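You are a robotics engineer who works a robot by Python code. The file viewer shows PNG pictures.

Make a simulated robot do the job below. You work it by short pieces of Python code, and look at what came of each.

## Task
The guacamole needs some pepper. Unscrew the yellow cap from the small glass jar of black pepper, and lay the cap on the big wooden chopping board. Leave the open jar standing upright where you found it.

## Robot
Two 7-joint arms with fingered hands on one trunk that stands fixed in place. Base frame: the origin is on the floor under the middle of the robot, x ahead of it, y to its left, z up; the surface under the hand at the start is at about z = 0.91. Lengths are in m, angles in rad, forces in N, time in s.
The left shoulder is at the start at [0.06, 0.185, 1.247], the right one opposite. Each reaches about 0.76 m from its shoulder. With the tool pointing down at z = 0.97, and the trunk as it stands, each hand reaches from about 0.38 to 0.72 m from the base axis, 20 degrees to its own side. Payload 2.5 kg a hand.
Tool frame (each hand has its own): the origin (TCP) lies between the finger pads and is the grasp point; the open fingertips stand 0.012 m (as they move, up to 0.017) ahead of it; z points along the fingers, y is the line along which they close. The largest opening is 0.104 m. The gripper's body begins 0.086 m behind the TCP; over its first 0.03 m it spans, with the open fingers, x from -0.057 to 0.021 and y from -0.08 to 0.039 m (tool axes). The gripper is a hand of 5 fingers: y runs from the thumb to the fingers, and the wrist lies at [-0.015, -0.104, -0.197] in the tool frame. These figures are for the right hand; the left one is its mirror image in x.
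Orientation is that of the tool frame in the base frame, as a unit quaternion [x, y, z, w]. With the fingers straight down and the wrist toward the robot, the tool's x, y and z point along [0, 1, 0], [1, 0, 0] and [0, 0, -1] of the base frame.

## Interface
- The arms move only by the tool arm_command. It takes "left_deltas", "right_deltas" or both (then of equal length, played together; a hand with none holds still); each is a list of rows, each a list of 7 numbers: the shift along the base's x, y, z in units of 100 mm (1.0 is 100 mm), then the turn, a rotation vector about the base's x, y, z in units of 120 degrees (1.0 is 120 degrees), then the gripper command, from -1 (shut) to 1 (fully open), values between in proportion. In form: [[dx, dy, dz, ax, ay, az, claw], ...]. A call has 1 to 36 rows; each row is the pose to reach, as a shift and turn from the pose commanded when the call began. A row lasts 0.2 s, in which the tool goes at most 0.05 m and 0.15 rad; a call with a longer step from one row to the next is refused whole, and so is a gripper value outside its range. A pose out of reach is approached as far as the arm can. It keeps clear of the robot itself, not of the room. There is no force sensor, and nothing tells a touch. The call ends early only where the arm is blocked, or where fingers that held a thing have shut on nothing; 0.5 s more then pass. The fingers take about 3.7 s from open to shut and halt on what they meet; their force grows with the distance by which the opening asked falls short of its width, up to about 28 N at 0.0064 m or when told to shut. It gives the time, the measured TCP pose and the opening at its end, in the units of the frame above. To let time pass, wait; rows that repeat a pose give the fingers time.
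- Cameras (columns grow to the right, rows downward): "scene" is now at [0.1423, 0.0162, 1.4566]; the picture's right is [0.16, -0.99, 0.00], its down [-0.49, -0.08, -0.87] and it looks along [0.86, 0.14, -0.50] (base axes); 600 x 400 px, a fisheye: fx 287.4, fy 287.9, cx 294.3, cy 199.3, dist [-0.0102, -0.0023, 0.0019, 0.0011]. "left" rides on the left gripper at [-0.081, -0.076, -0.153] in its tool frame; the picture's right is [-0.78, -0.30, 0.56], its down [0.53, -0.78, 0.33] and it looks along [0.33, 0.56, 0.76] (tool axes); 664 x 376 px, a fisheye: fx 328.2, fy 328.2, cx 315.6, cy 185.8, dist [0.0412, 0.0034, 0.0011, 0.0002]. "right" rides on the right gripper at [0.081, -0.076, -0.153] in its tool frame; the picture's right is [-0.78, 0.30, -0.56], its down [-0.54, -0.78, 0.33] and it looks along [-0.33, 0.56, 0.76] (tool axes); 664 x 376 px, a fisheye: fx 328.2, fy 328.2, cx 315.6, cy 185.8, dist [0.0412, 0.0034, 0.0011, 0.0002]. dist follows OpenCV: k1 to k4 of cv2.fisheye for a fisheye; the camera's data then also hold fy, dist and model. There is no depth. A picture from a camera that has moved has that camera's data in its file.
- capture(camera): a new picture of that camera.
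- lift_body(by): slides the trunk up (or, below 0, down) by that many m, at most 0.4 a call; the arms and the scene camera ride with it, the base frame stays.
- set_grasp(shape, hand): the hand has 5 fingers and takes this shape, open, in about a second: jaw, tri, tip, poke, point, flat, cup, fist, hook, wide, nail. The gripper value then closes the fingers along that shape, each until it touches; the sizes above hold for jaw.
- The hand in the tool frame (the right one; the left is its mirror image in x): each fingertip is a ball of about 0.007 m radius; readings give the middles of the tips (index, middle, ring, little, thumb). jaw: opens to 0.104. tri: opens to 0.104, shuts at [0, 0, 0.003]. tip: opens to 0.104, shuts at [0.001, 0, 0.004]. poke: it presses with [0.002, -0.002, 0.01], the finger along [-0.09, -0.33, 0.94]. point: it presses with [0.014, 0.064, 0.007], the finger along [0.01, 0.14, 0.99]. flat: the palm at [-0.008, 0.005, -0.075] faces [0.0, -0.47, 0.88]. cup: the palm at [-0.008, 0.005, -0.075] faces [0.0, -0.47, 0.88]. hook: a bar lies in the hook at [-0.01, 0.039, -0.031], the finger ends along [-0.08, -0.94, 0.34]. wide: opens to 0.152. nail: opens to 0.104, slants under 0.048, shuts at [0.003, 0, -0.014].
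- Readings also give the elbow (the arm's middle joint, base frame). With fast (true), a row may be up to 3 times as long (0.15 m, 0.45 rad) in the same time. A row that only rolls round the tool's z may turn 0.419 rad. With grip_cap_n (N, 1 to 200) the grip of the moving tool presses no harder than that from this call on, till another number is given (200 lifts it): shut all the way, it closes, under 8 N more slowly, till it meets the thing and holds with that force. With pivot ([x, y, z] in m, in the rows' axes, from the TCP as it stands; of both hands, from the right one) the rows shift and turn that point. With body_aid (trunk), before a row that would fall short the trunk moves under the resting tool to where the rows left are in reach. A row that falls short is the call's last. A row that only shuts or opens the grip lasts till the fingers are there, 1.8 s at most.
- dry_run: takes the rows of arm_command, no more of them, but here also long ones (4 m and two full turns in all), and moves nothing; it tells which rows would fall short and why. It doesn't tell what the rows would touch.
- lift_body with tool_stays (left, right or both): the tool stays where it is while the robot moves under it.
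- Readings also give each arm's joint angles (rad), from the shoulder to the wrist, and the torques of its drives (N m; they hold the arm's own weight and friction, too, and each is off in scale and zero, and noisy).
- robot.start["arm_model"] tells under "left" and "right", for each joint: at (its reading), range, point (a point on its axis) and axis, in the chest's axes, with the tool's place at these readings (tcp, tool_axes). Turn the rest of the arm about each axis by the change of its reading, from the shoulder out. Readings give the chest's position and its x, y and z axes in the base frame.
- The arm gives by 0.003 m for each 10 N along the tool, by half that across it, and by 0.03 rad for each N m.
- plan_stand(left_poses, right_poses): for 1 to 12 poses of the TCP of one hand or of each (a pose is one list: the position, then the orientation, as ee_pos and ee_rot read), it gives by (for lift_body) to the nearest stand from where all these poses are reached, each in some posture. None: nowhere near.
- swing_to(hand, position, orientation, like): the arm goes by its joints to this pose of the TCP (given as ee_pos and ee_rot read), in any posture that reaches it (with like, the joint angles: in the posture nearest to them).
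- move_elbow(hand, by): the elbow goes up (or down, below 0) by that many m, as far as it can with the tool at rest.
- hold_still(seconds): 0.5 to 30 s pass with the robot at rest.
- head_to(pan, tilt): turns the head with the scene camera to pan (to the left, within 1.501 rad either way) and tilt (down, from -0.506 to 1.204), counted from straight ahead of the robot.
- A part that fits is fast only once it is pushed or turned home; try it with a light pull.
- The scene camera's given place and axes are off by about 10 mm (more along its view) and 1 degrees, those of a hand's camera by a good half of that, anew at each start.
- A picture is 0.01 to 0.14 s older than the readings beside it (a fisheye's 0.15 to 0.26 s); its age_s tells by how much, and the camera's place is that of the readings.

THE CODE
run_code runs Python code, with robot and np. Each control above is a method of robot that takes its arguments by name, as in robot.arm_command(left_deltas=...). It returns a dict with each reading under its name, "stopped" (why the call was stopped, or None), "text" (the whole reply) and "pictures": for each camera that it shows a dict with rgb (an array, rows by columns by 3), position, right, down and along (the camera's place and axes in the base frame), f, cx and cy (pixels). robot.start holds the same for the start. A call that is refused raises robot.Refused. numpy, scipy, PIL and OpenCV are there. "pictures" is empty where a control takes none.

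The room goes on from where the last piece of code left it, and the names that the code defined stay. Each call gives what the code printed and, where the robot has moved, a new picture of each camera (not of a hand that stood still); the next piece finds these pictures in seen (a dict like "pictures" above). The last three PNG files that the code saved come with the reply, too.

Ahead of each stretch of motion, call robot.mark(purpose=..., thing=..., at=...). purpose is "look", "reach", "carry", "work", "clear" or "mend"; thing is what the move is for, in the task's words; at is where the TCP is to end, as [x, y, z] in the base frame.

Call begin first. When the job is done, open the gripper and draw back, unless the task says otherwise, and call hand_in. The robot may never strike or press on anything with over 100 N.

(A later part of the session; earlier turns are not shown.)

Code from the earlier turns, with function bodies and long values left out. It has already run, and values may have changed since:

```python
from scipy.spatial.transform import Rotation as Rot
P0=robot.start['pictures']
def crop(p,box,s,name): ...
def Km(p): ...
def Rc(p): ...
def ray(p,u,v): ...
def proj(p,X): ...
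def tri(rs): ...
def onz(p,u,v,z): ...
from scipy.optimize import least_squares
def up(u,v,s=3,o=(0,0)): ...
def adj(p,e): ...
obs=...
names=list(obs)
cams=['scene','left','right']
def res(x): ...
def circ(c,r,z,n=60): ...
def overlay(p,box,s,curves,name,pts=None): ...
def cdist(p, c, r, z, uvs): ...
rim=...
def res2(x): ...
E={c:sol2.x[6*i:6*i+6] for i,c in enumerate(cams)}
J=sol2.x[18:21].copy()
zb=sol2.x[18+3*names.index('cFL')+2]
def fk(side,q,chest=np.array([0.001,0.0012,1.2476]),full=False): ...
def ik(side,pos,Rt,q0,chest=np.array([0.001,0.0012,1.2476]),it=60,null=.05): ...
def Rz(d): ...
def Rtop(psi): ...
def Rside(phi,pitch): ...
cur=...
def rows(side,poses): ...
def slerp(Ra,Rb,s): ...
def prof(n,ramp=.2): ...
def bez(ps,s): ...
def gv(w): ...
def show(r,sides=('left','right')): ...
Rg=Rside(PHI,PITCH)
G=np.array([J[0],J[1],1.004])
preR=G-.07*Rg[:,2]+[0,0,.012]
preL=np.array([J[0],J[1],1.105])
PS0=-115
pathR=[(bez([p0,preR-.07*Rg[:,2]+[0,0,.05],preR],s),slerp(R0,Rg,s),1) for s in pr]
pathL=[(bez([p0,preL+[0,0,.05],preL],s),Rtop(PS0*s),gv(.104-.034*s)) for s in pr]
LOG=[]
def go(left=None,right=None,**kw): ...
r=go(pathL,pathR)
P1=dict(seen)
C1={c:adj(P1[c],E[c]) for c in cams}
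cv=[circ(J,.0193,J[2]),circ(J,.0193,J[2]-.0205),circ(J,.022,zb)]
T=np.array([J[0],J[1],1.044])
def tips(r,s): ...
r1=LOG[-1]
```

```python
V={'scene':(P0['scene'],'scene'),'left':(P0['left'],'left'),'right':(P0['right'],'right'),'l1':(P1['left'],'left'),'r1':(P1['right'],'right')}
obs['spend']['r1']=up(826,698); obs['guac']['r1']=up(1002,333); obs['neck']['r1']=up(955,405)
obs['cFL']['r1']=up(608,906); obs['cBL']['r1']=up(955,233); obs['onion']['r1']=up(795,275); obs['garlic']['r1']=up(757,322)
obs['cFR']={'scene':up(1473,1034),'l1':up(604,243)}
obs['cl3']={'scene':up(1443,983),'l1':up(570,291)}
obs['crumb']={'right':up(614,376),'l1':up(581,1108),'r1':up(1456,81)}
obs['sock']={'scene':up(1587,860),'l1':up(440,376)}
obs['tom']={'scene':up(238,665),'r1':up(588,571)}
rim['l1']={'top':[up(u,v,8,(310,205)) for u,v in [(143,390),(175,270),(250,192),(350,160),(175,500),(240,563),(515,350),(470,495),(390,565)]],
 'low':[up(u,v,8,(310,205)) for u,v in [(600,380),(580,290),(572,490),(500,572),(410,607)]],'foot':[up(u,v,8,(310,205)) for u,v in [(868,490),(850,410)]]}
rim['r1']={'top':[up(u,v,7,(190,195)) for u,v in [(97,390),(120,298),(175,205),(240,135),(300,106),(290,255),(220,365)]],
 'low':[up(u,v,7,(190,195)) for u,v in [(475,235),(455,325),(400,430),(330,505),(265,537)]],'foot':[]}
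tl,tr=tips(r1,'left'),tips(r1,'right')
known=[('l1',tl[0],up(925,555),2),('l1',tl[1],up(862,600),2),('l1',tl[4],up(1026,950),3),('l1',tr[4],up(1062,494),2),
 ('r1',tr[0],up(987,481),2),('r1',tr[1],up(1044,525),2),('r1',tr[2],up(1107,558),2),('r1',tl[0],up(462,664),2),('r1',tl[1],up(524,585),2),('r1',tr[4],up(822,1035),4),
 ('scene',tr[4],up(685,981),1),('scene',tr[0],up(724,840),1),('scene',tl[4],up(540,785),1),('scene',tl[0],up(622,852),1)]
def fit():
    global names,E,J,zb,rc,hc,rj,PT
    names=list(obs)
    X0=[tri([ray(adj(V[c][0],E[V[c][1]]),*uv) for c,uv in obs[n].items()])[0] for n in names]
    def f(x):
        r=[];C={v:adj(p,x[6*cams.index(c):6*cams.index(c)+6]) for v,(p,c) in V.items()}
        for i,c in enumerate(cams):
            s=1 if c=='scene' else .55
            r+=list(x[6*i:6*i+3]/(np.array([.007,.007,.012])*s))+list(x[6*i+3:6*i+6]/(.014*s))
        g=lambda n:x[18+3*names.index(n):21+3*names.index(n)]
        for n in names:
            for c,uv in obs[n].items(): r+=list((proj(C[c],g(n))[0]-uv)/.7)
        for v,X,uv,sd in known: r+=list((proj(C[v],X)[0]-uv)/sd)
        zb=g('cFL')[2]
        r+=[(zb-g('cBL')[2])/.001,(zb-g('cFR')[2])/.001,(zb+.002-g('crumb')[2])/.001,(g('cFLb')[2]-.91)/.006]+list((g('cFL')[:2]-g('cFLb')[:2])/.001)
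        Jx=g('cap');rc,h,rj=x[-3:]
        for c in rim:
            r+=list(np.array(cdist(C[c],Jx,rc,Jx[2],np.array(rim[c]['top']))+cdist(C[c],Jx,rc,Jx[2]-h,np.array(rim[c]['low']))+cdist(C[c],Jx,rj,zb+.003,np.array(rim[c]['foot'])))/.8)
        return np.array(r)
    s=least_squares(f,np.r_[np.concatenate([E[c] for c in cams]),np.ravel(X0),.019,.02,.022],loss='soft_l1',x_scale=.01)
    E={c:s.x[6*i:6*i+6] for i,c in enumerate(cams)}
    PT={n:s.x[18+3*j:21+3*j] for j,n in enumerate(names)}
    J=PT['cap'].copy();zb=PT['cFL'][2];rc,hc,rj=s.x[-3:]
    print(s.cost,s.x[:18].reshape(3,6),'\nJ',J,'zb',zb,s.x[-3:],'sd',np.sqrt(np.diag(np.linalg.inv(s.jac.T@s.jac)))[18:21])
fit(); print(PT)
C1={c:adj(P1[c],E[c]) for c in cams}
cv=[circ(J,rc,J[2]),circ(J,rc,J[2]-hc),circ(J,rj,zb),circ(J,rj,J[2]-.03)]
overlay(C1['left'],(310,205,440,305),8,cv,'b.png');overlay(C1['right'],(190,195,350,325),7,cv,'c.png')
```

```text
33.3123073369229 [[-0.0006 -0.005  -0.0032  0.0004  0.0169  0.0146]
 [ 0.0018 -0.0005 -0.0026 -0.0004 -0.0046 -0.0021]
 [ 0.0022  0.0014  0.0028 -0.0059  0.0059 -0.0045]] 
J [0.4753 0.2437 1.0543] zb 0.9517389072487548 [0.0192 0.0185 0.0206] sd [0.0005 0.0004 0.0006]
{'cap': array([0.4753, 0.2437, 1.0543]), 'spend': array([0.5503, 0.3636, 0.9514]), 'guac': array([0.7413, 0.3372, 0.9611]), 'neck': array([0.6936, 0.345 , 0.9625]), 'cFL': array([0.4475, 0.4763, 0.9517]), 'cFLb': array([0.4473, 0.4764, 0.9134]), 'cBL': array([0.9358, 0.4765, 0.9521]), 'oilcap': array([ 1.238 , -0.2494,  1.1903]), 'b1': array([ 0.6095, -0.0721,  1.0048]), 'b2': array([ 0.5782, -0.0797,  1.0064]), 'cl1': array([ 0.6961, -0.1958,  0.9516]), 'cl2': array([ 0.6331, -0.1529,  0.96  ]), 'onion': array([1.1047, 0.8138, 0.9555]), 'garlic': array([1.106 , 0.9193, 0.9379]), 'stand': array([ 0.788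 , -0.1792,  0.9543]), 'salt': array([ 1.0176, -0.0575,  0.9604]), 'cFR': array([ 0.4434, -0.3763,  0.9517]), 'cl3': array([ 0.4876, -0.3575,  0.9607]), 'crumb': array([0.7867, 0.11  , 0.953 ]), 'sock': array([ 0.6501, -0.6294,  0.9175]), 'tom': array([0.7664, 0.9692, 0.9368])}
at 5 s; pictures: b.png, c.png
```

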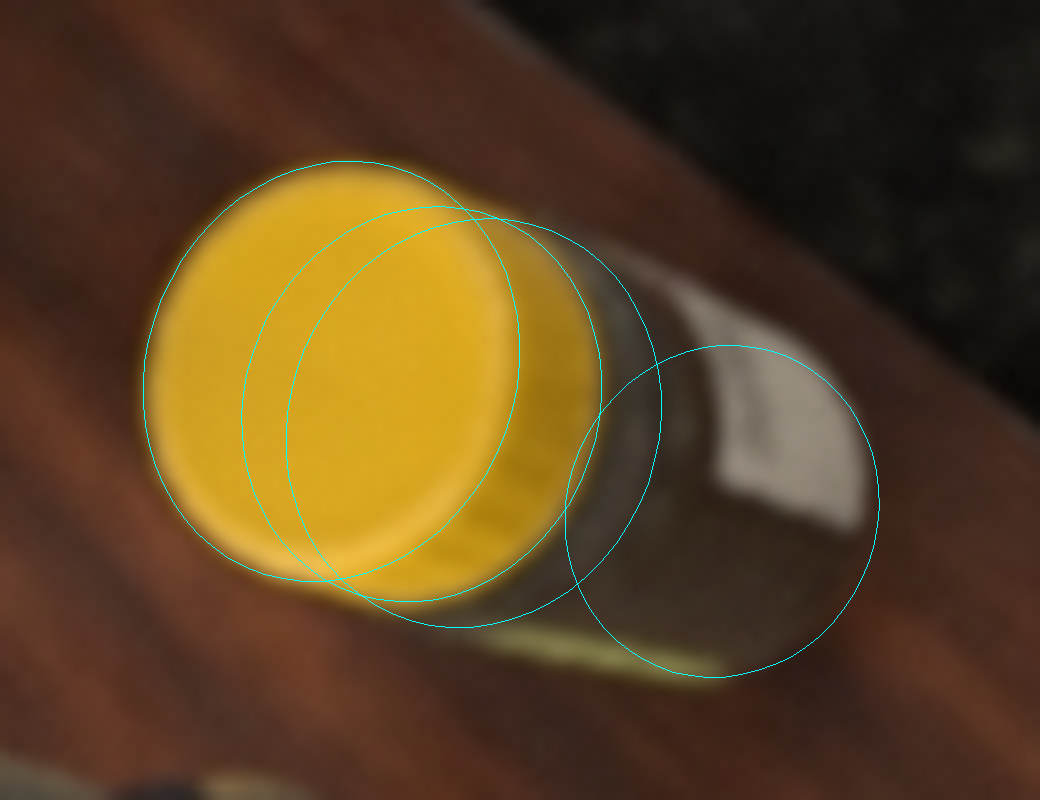

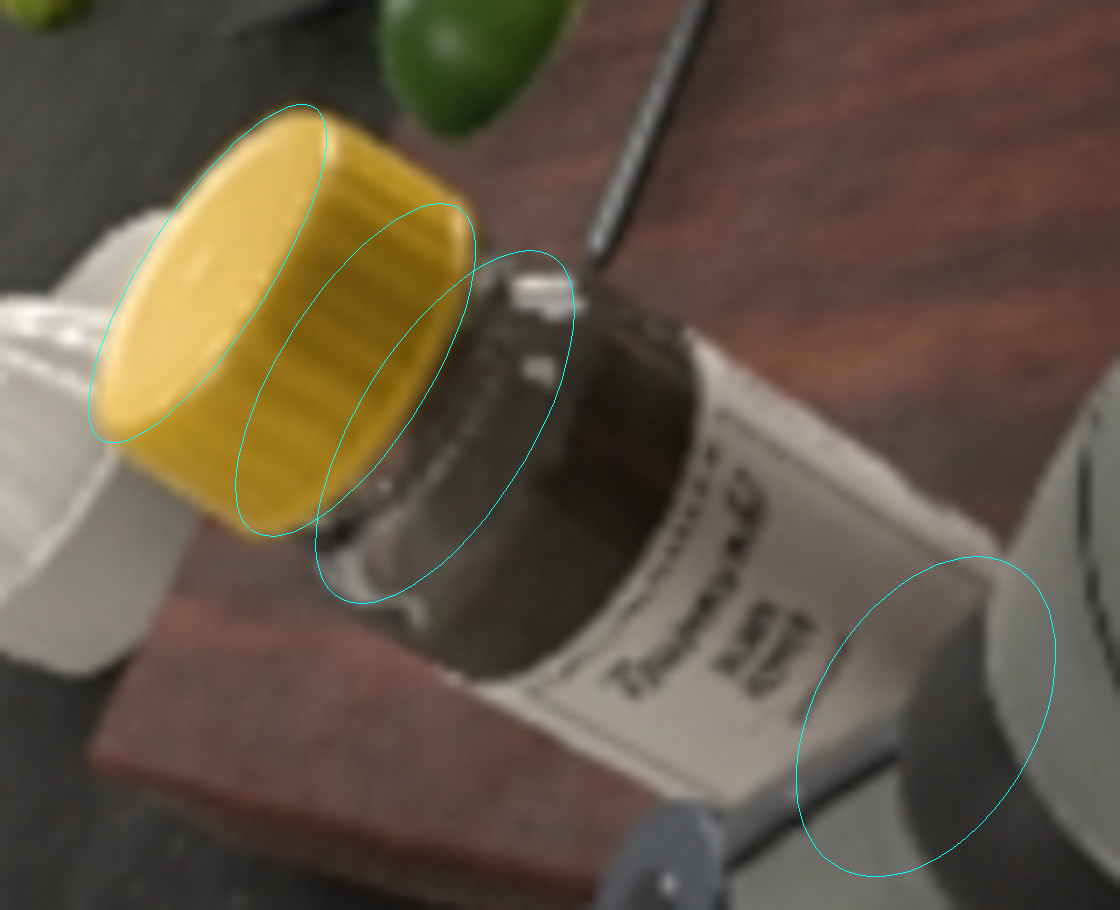

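```python
T=np.array([J[0],J[1],1.048])
for dz in (0,-.05,-.1,-.15):
  print('dz',dz)
  ch=np.array([0.001,0.0012,1.2476+dz]); q=r1['left_joint angles']
  for psi in range(-120,131,15):
        q,e,pts=ik('left',T,Rtop(psi),q,ch,it=100)
        print(psi,q.round(2),round(e,4),pts[3].round(2))
for a0 in (-105,-100,-95):
    print(a0,robot.dry_run(left_deltas=rows('left',[(T+[0,0,.057*(1-s)],Rtop(PS0+(a0-PS0)*s),.3) for s in (.33,.66,1)]+[(T,Rtop(a),.3) for a in np.arange(a0+8,100,8)]))['text'])
```

```text
dz 0
-120 [-1.13  2.55  0.65  0.87  2.84 -1.6  -2.14] 0.0506 [0.28 0.33 1.33]
-105 [-1.13  2.45  0.69  1.03  2.82 -1.41 -1.9 ] 0.023 [0.26 0.35 1.33]
-90 [-1.13  2.3   0.79  1.21  2.7  -1.22 -1.61] 0.0057 [0.24 0.38 1.32]
-75 [-1.1   2.18  0.82  1.39  2.56 -1.02 -1.3 ] 0.0 [0.22 0.4  1.31]
-60 [-0.99  2.11  0.74  1.55  2.43 -0.82 -0.98] 0.0 [0.2  0.41 1.32]
-45 [-0.87  2.08  0.62  1.71  2.21 -0.64 -0.56] 0.0 [0.18 0.42 1.33]
-30 [-0.74  2.12  0.47  1.84  1.89 -0.51 -0.  ] 0.0 [0.17 0.41 1.34]
-15 [-0.68  2.18  0.41  1.94  1.47 -0.51  0.67] 0.0 [0.18 0.4  1.36]
0 [-0.71  2.21  0.46  2.01  1.21 -0.68  1.18] 0.0 [0.18 0.4  1.36]
15 [-0.77  2.27  0.54  2.03  1.13 -0.88  1.52] 0.0 [0.2  0.39 1.37]
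30 [-0.84  2.35  0.62  2.02  1.16 -1.07  1.79] 0.0 [0.22 0.37 1.37]
45 [-0.9   2.43  0.69  1.95  1.25 -1.24  2.  ] 0.0 [0.24 0.35 1.37]
60 [-0.96  2.52  0.75  1.86  1.37 -1.38  2.18] 0.0 [0.26 0.33 1.37]
75 [-1.07  2.55  0.86  1.73  1.45 -1.56  2.33] 0.0047 [0.27 0.33 1.35]
90 [-1.13  2.55  0.95  1.58  1.53 -1.7   2.48] 0.0253 [0.28 0.32 1.34]
105 [-1.13  2.55  0.95  1.43  1.67 -1.77  2.62] 0.0563 [0.28 0.32 1.34]
120 [-1.13  2.55  0.94  1.27  1.8  -1.83  2.76] 0.0821 [0.28 0.32 1.34]
dz -0.05
-120 [-1.13  2.55  0.79  0.83  2.76 -1.72 -2.04] 0.0251 [0.28 0.33 1.28]
-105 [-1.13  2.41  0.88  1.01  2.69 -1.54 -1.76] 0.007 [0.26 0.36 1.28]
-90 [-1.11  2.27  0.95  1.19  2.59 -1.35 -1.48] 0.0 [0.23 0.38 1.27]
-75 [-1.01  2.18  0.88  1.37  2.52 -1.14 -1.21] 0.0 [0.21 0.4  1.27]
-60 [-0.9   2.1   0.8   1.54  2.4  -0.95 -0.9 ] 0.0 [0.19 0.41 1.28]
-45 [-0.78  2.07  0.69  1.69  2.2  -0.79 -0.5 ] 0.0 [0.17 0.42 1.29]
-30 [-0.66  2.08  0.57  1.82  1.94 -0.69 -0.02] 0.0 [0.16 0.42 1.3 ]
-15 [-0.59  2.13  0.5   1.93  1.65 -0.68  0.52] 0.0 [0.16 0.41 1.31]
0 [-0.6   2.18  0.52  1.99  1.41 -0.79  1.  ] 0.0 [0.17 0.4  1.32]
15 [-0.65  2.24  0.6   2.02  1.31 -0.97  1.36] 0.0 [0.18 0.39 1.33]
30 [-0.72  2.32  0.67  2.    1.31 -1.15  1.65] 0.0 [0.2  0.37 1.33]
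45 [-0.79  2.41  0.74  1.94  1.37 -1.31  1.88] 0.0 [0.22 0.36 1.34]
60 [-0.85  2.5   0.79  1.84  1.47 -1.45  2.08] 0.0 [0.24 0.34 1.34]
75 [-0.95  2.55  0.88  1.71  1.54 -1.62  2.25] 0.0038 [0.26 0.32 1.32]
90 [-1.07  2.55  1.01  1.56  1.58 -1.8   2.41] 0.0175 [0.27 0.32 1.3 ]
105 [-1.13  2.55  1.08  1.4   1.64 -1.93  2.57] 0.0385 [0.28 0.32 1.29]
120 [-1.13  2.55  1.06  1.24  1.76 -1.98  2.72] 0.066 [0.28 0.32 1.29]
dz -0.1
-120 [-1.13  2.55  0.96  0.74  2.66 -1.86 -1.95] 0.0148 [0.28 0.32 1.24]
-105 [-1.13  2.41  1.07  0.94  2.59 -1.68 -1.66] 0.0007 [0.26 0.35 1.23]
-90 [-1.05  2.29  1.03  1.13  2.56 -1.47 -1.41] 0.0 [0.23 0.38 1.23]
-75 [-0.95  2.19  0.96  1.31  2.5  -1.27 -1.14] 0.0 [0.21 0.4  1.24]
-60 [-0.84  2.12  0.88  1.49  2.39 -1.09 -0.83] 0.0 [0.18 0.41 1.24]
-45 [-0.72  2.08  0.78  1.64  2.22 -0.95 -0.46] 0.0 [0.17 0.42 1.25]
-30 [-0.61  2.08  0.68  1.77  2.   -0.86 -0.04] 0.0 [0.15 0.42 1.26]
-15 [-0.53  2.12  0.61  1.87  1.77 -0.84  0.42] 0.0 [0.15 0.41 1.27]
0 [-0.52  2.17  0.62  1.94  1.58 -0.92  0.86] 0.0 [0.16 0.4  1.28]
15 [-0.56  2.24  0.67  1.96  1.47 -1.07  1.22] 0.0 [0.17 0.39 1.29]
30 [-0.62  2.32  0.74  1.95  1.45 -1.23  1.51] 0.0 [0.19 0.37 1.3 ]
45 [-0.69  2.41  0.79  1.88  1.48 -1.39  1.76] 0.0 [0.21 0.36 1.3 ]
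60 [-0.75  2.5   0.83  1.79  1.55 -1.53  1.97] 0.0 [0.23 0.34 1.3 ]
75 [-0.86  2.55  0.92  1.66  1.6  -1.71  2.15] 0.0048 [0.24 0.32 1.29]
90 [-0.99  2.55  1.05  1.51  1.62 -1.89  2.32] 0.0209 [0.26 0.32 1.27]
105 [-1.07  2.55  1.11  1.35  1.67 -1.99  2.49] 0.0429 [0.27 0.32 1.25]
120 [-1.08  2.55  1.05  1.19  1.8  -1.99  2.66] 0.0748 [0.27 0.32 1.25]
dz -0.15
-120 [-1.13  2.55  1.12  0.56  2.57 -1.99 -1.9 ] 0.0434 [0.28 0.32 1.19]
-105 [-1.1   2.46  1.18  0.8   2.54 -1.83 -1.6 ] 0.0 [0.26 0.34 1.19]
-90 [-1.02  2.33  1.13  1.02  2.54 -1.61 -1.34] 0.0 [0.24 0.37 1.19]
-75 [-0.92  2.23  1.06  1.22  2.49 -1.41 -1.08] 0.0 [0.21 0.39 1.2 ]
-60 [-0.81  2.15  0.98  1.39  2.38 -1.24 -0.78] 0.0 [0.19 0.4  1.2 ]
-45 [-0.7   2.11  0.9   1.55  2.23 -1.1  -0.44] 0.0 [0.17 0.41 1.21]
-30 [-0.59  2.1   0.81  1.68  2.05 -1.01 -0.05] 0.0 [0.15 0.41 1.21]
-15 [-0.51  2.13  0.74  1.79  1.86 -1.    0.36] 0.0 [0.15 0.41 1.23]
0 [-0.49  2.18  0.73  1.85  1.7  -1.06  0.75] 0.0 [0.15 0.4  1.24]
15 [-0.51  2.25  0.76  1.88  1.6  -1.18  1.1 ] 0.0 [0.16 0.39 1.25]
30 [-0.56  2.34  0.81  1.86  1.56 -1.32  1.39] 0.0 [0.18 0.37 1.26]
45 [-0.61  2.43  0.84  1.8   1.58 -1.47  1.64] 0.0 [0.2  0.35 1.26]
60 [-0.67  2.52  0.87  1.7   1.63 -1.61  1.85] 0.0 [0.21 0.33 1.27]
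75 [-0.8   2.55  0.99  1.57  1.63 -1.81  2.05] 0.009 [0.24 0.32 1.25]
90 [-0.93  2.55  1.11  1.42  1.63 -1.99  2.23] 0.0294 [0.25 0.32 1.23]
105 [-0.94  2.55  1.05  1.26  1.75 -1.99  2.4 ] 0.0657 [0.26 0.32 1.23]
120 [-0.96  2.55  0.97  1.1   1.88 -1.99  2.56] 0.1015 [0.26 0.32 1.22]
-105 left hand would fall short: row 15, 25, 26, 27, 28 (row 15: joint 2 at its end (1 is at the shoulder); short by 0.0 m and 0.122 rad; another posture of the arm reaches the last pose; with body_aid the robot looks for a place from which the rows are in reach)
left fingertips at the last pose, as now bent (base frame): [[0.48, 0.287, 1.044], [0.463, 0.286, 1.044], [0.451, 0.235, 1.103], [0.44, 0.233, 1.11], [0.479, 0.202, 1.045]]
-100 left hand would fall short: row 24, 25, 26, 27 (row 24: joint 1, 5 at its end (1 is at the shoulder); short by 0.001 m and 3.229 rad; another posture of the arm reaches the last pose; with body_aid the robot looks for a place from which the rows are in reach)
left fingertips at the last pose, as now bent (base frame): [[0.482, 0.287, 1.044], [0.465, 0.286, 1.044], [0.451, 0.237, 1.103], [0.44, 0.235, 1.11], [0.477, 0.202, 1.045]]
-95 left hand would fall short: row 24, 25, 26, 27 (row 24: joint 1, 5 at its end (1 is at the shoulder); short by 0.001 m and 3.159 rad; another posture of the arm reaches the last pose; with body_aid the robot looks for a place from which the rows are in reach)
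left fingertips at the last pose, as now bent (base frame): [[0.478, 0.287, 1.044], [0.461, 0.285, 1.044], [0.451, 0.235, 1.103], [0.441, 0.232, 1.11], [0.481, 0.202, 1.045]]
at 5 s; pictures: scene
```

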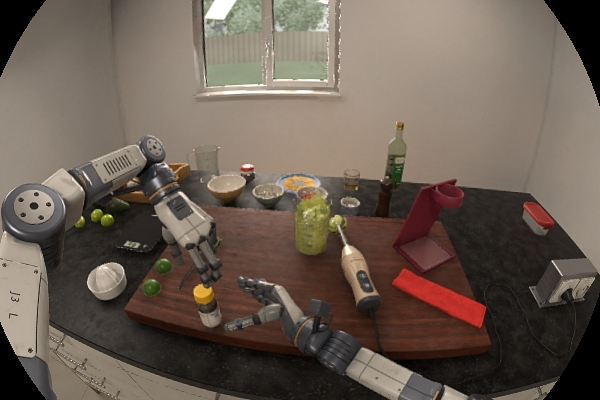

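```python
A0,A1=-80,64
G=np.array([J[0],J[1]+.0005,1.0095]); T=np.array([J[0],J[1],1.0495])
pr=prof(8,.3)
pathR=[(bez([preR,G-.03*Rg[:,2]*[1,1,0]+[0,0,.002],G],s),Rg,gv(.104-.03*s)) for s in pr]
pathL=[(bez([preL,T+[0,0,.045],T],s),Rtop(PS0+(A0-PS0)*s),gv(.07-.008*s)) for s in pr]
t=robot.dry_run(left_deltas=rows('left',pathL),right_deltas=rows('right',pathR))['text'];print(t)
if t.startswith('every row'):
    robot.mark(purpose='reach',thing='pepper jar (right hand) and its yellow cap (left hand)',at=G.tolist())
    r=go(pathL,pathR);print(r['text'])
def look(cs=('left','right'),extra=(),s=6,half=(95,75),ctr=None):
    out={}
    for c in cs:
        p=robot.capture(camera=c)['pictures'][c]; out[c]=p; q=adj(p,E[c])
        u,v=proj(q,J-[0,0,.03] if ctr is None else ctr)[0].astype(int)
        hw,hh=half if c!='scene' else (55,45)
        overlay(q,(u-hw,v-hh,u+hw,v+hh),s if c!='scene' else 10,[circ(J,rc,J[2]),circ(J,rc,J[2]-hc),circ(J,rj,zb)]+list(extra),c+'_z.png')
        print(c,'box',(u-hw,v-hh))
    return out
Q=look()
```

```text
every row is in reach
left fingertips at the last pose, as now bent (base frame): [[0.475, 0.202, 1.046], [0.491, 0.205, 1.046], [0.499, 0.256, 1.105], [0.509, 0.259, 1.112], [0.468, 0.287, 1.047]]
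right fingertips at the last pose, as now bent (base frame): [[0.533, 0.251, 1.015], [0.534, 0.25, 0.998], [0.535, 0.243, 0.981], [0.534, 0.222, 0.969], [0.416, 0.243, 1.009]]
left off mm [-0.364   1.0968  1.8   ] deg [-0.01    0.1142  0.0983]
right off mm [ 1.136  -1.0032  1.4   ] deg [-0.2665  0.2089  0.0869]
time: 7.1
left_ee_pos: [0.4749, 0.2448, 1.0513]
left_ee_rot: [0.996, 0.088, -0.001, 0.0]
left_gripper_width: 0.0638
left_shape: tri
left_fingertips: [[-0.0096, 0.0382, 0.0042], [0.0088, 0.038, 0.0041], [0.0251, -0.0075, -0.0557], [0.037, -0.0081, -0.0619], [0.0005, -0.0398, 0.0029]]
left_joint angles: [-1.089, 2.229, 0.778, 1.321, 2.637, -1.091, -1.424]
left_joint torques: [8.4, 3.48, 4.41, -1.78, 0.63, -0.04, 0.03]
left_elbow: [0.224, 0.3909, 1.3163]
right_ee_pos: [0.4764, 0.2432, 1.0109]
right_ee_rot: [0.521, 0.548, 0.449, -0.476]
right_gripper_width: 0.0751
right_shape: jaw
right_fingertips: [[0.0054, 0.0434, 0.0041], [-0.0111, 0.0433, 0.0043], [-0.0268, 0.0453, 0.0], [-0.0418, 0.0461, -0.0141], [0.0005, -0.0442, 0.0041]]
right_joint angles: [0.628, 0.0, -1.049, 1.251, -2.538, 0.141, -1.724]
right_joint torques: [8.79, -5.05, 3.57, 5.2, -0.21, -0.91, -0.13]
right_elbow: [0.2261, -0.1691, 1.0349]
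left joints allow a turn about the tool's z of: [0.349, -1.047]
right joints allow a turn about the tool's z of: [1.047, -0.873]
trunk travel left (down, up): [-0.642, 0.298]
chest position: [0.001, 0.0012, 1.2481]
chest axes: [[1.0, 0.0, 0.0], [0.0, 1.0, 0.0], [0.0, 0.0, 1.0]]
head pan, tilt: [0.157, 0.522]
left box (np.int64(239), np.int64(177))
right box (np.int64(197), np.int64(155))
at 7 s; pictures: scene, right, left, left_z.png, right_z.png
```

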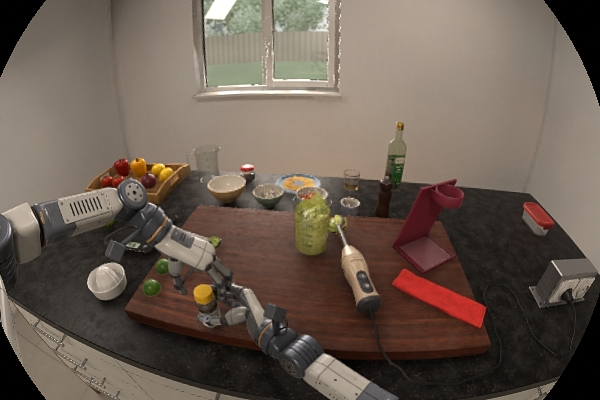

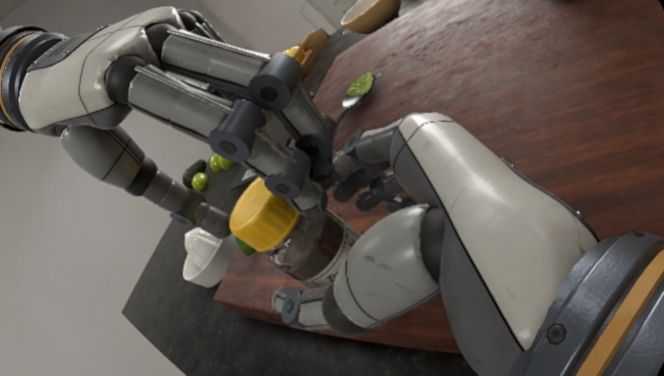

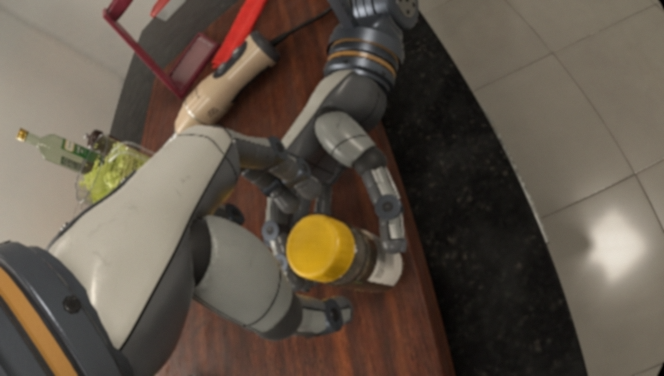

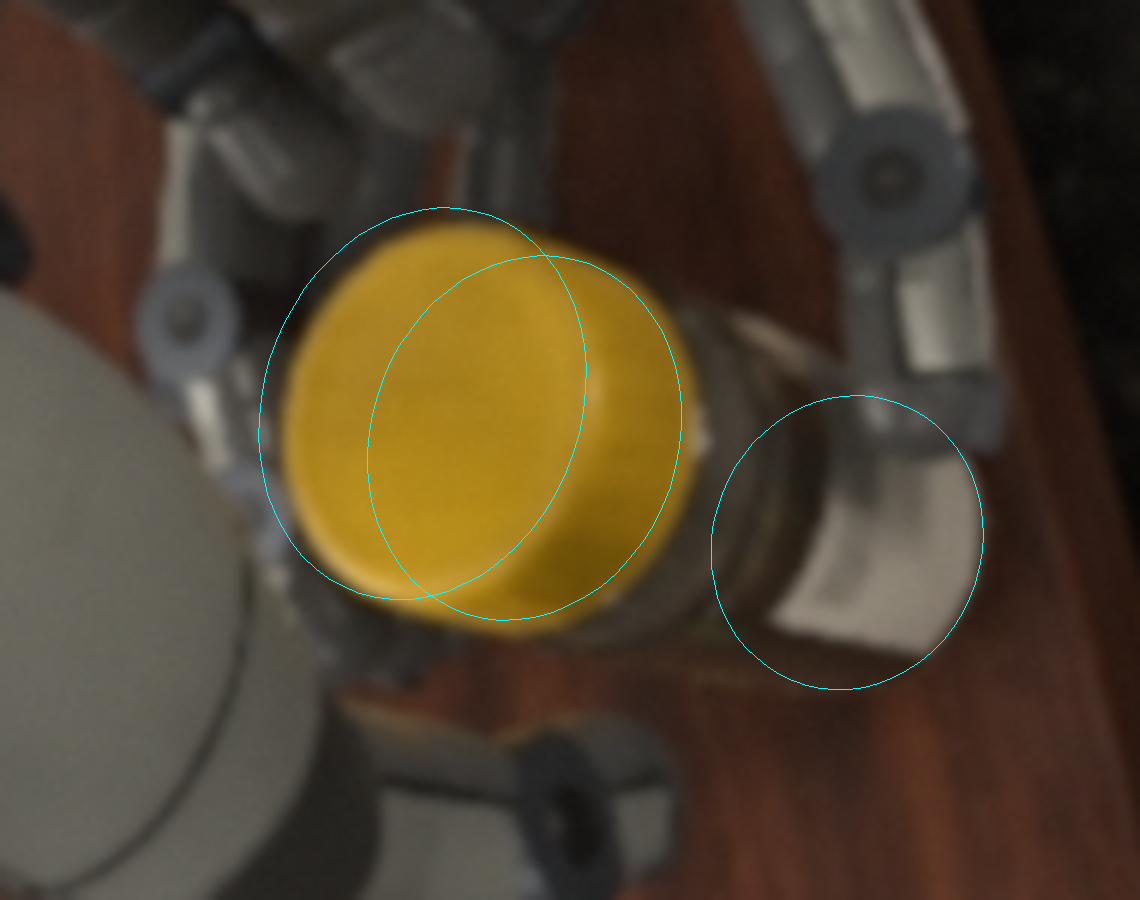

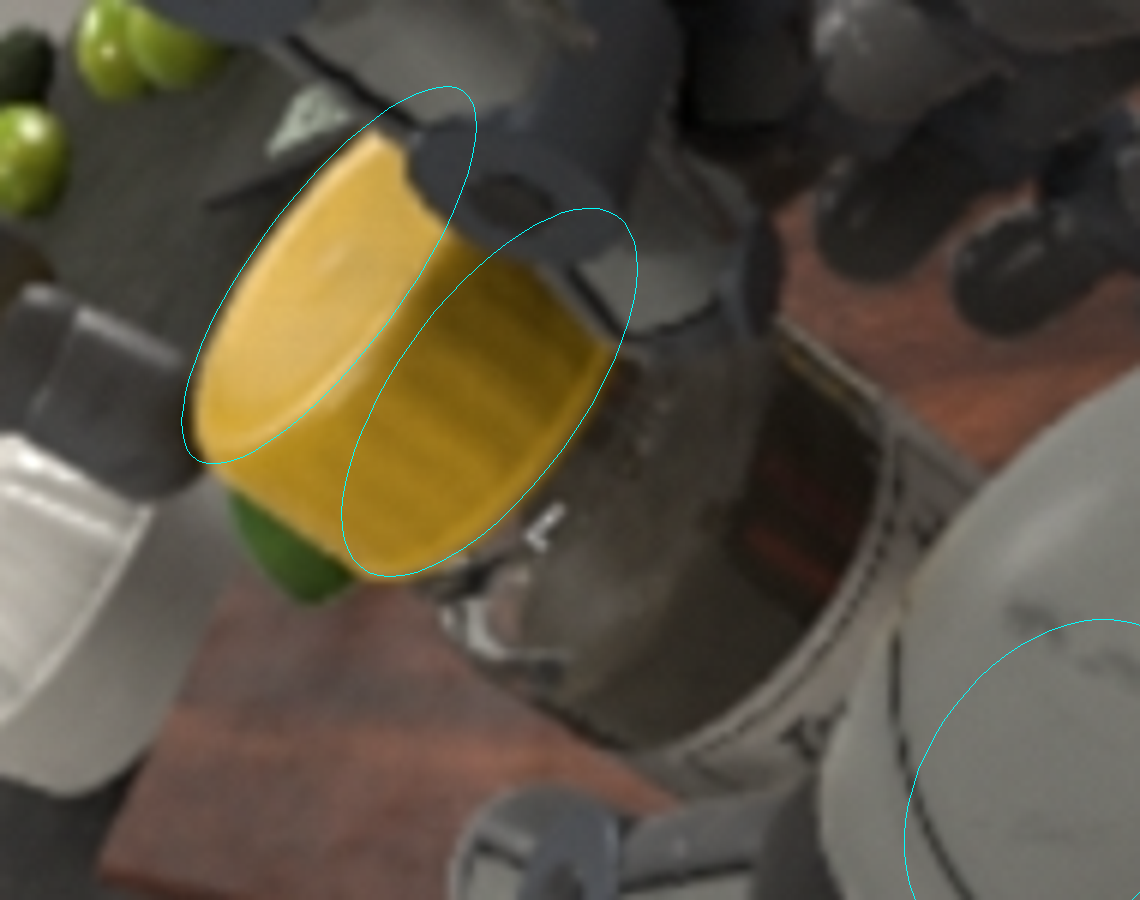

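```python
Q2=Q; r2=r
robot.mark(purpose='reach',thing='pepper jar',at=G.tolist())
r=go(right=[(G,Rg,-1)],grip_cap_n=10);show(r,['right'])
Q=look(('left','right','scene'))
```

```text
right off mm [ 0.336  -1.1032 -0.4   ] deg [0.1388 0.1663 0.1473]
t 9.2 stopped None chest [0.0011, 0.0012, 1.2481]
  right ee_pos [0.4756, 0.2431, 1.0091]
  right ee_rot [0.519, 0.547, 0.451, -0.478]
  right gripper_width 0.0349
  right fingertips [[0.0059, 0.0235, 0.0041], [-0.0115, 0.025, 0.0034], [-0.0272, 0.0239, 0.0002], [-0.0433, 0.021, -0.012], [-0.0004, -0.0277, 0.0027]]
  right joint angles [0.625, 0.002, -1.051, 1.251, -2.536, 0.131, -1.724]
  right joint torques [9.79, -5.15, 2.46, 5.17, 0.11, -1.0, 0.01]
  right elbow [0.2282, -0.1699, 1.0358]
left box (np.int64(239), np.int64(177))
right box (np.int64(196), np.int64(153))
scene box (np.int64(150), np.int64(255))
at 9 s; pictures: scene, right, left_z.png, right_z.png, scene_z.png
```

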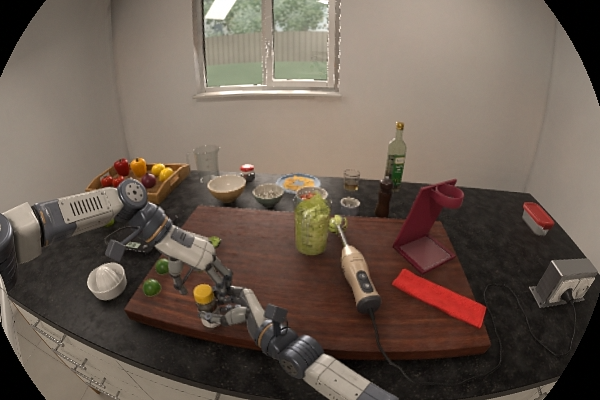

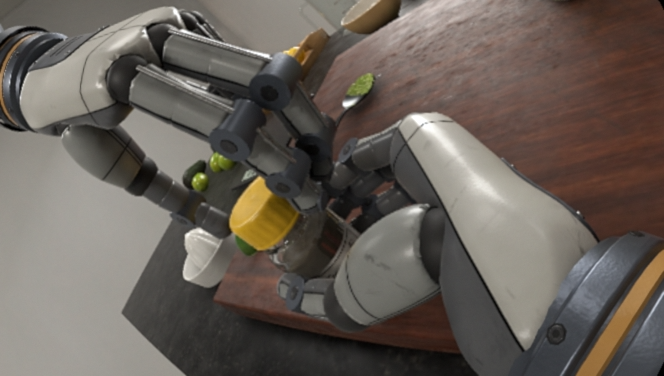

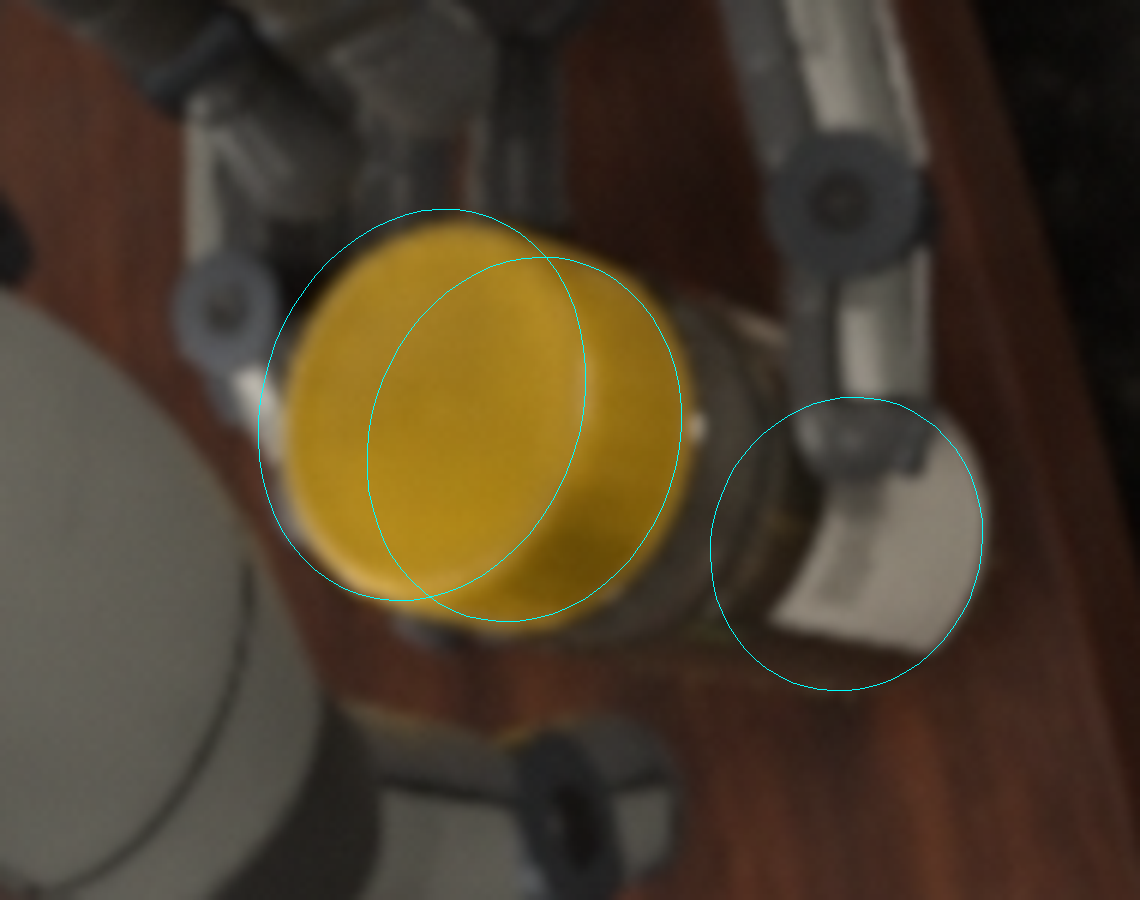

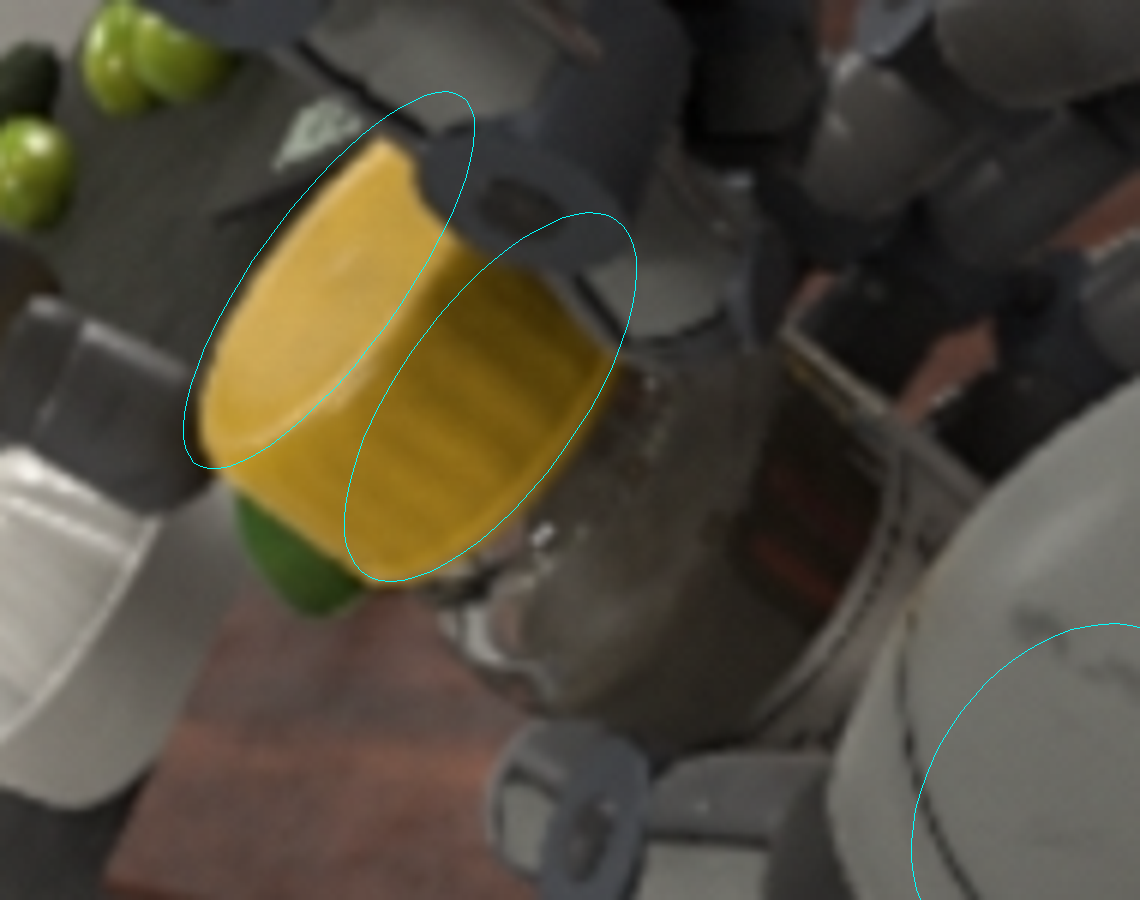

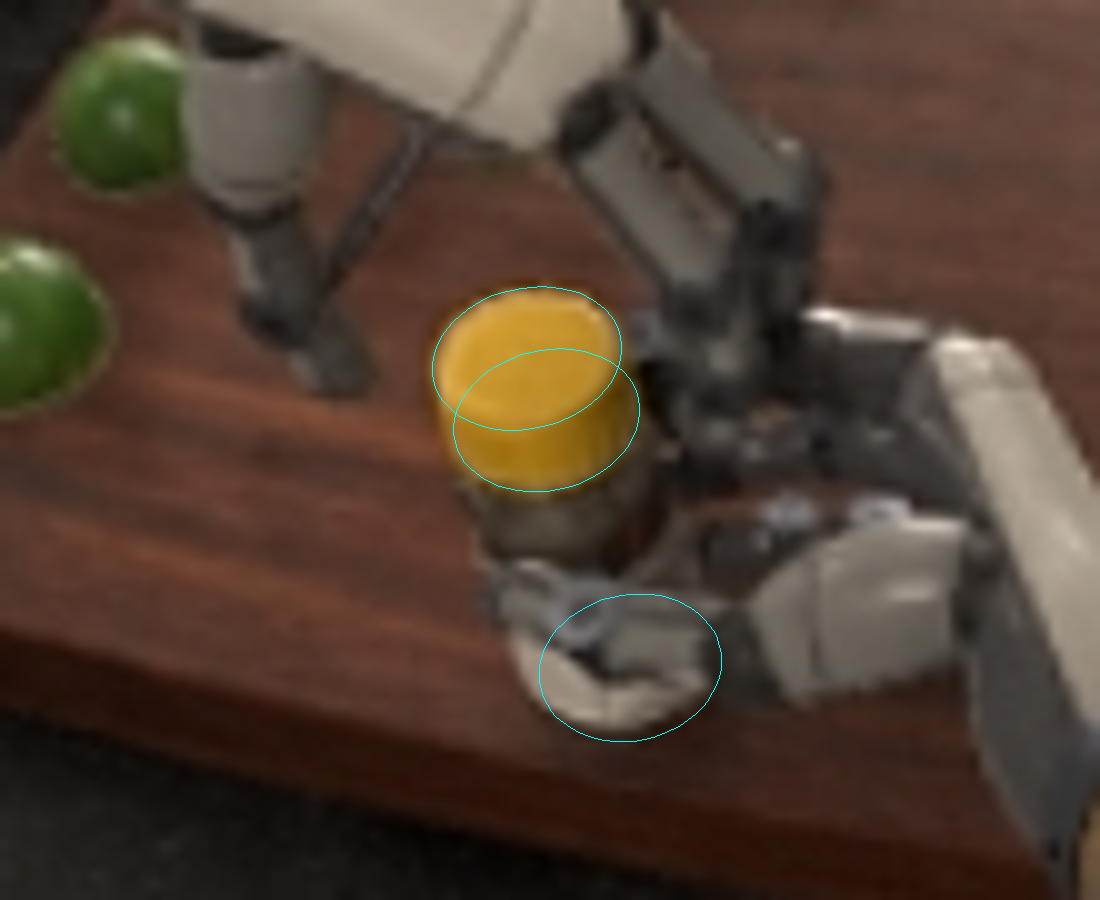

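```python
qL=adj(Q['left'],E['left']);qR=adj(Q['right'],E['right']);qS=adj(Q['scene'],E['scene'])
print(tri([ray(qL,*up(440,412,6,(239,177))),ray(qR,*up(342,286,6,(196,153))),ray(qS,*up(530,359,10,(150,255)))]))
J0=J.copy(); J=np.array([.4747,.2440,1.0532])
T=np.array([J[0],J[1],1.048])
robot.mark(purpose='reach',thing='yellow cap',at=T.tolist())
r=go(left=[(T,Rtop(A0),gv(.055)),(T,Rtop(A0),-1)],right=[(G,Rg,-1)]*2,grip_cap_n=200);show(r)
Q=look(('left','right','scene'))
def stroke(a0,a1,z0,z1,g,n=None):
    n=n or int(np.ceil(abs(a1-a0)/7.0))
    return [(np.array([T[0],T[1],z0+(z1-z0)*s]),Rtop(a0+(a1-a0)*s),g) for s in prof(n,.12)]
print(robot.dry_run(left_deltas=rows('left',stroke(A0,A1,T[2],T[2]+.001,-1)))['text'])
```

```text
(array([0.4755, 0.2441, 1.0518]), [0.0014, 0.0003, 0.0011])
left off mm [-0.5 -0.2  1.7] deg [-0.01    0.1142  0.0983]
right off mm [ 0.636  -0.8032 -0.5   ] deg [0.0757 0.2419 0.4305]
t 11.2 stopped None chest [0.0011, 0.0013, 1.2481]
  left ee_pos [0.4742, 0.2438, 1.0497]
  left ee_rot [0.996, 0.088, -0.001, 0.0]
  left gripper_width 0.0277
  left fingertips [[-0.0101, 0.0216, 0.0038], [0.0106, 0.0233, 0.0025], [0.0248, -0.0065, -0.0621], [0.0356, -0.0071, -0.0669], [0.0006, -0.0225, 0.0033]]
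  left joint angles [-1.093, 2.225, 0.778, 1.326, 2.635, -1.086, -1.428]
  left joint torques [9.07, 3.41, 4.63, -1.75, 0.6, 0.09, 0.03]
  left elbow [0.2224, 0.3911, 1.3172]
  right ee_pos [0.4759, 0.2434, 1.009]
  right ee_rot [0.518, 0.548, 0.449, -0.479]
  right gripper_width 0.0306
  right fingertips [[0.0058, 0.0228, 0.0041], [-0.01, 0.0244, 0.0039], [-0.0271, 0.0227, -0.0009], [-0.0429, 0.0187, -0.0122], [0.0007, -0.027, 0.0033]]
  right joint angles [0.628, 0.003, -1.054, 1.248, -2.531, 0.129, -1.723]
  right joint torques [9.55, -5.32, 3.51, 5.21, 0.02, -1.08, -0.09]
  right elbow [0.2281, -0.1684, 1.0362]
left box (np.int64(238), np.int64(178))
right box (np.int64(197), np.int64(156))
scene box (np.int64(150), np.int64(255))
every row is in reach
left fingertips at the last pose, as now bent (base frame): [[0.493, 0.26, 1.045], [0.476, 0.27, 1.046], [0.449, 0.25, 1.111], [0.439, 0.254, 1.116], [0.465, 0.225, 1.046]]
at 11 s; pictures: scene, right, left, left_z.png, right_z.png, scene_z.png
```

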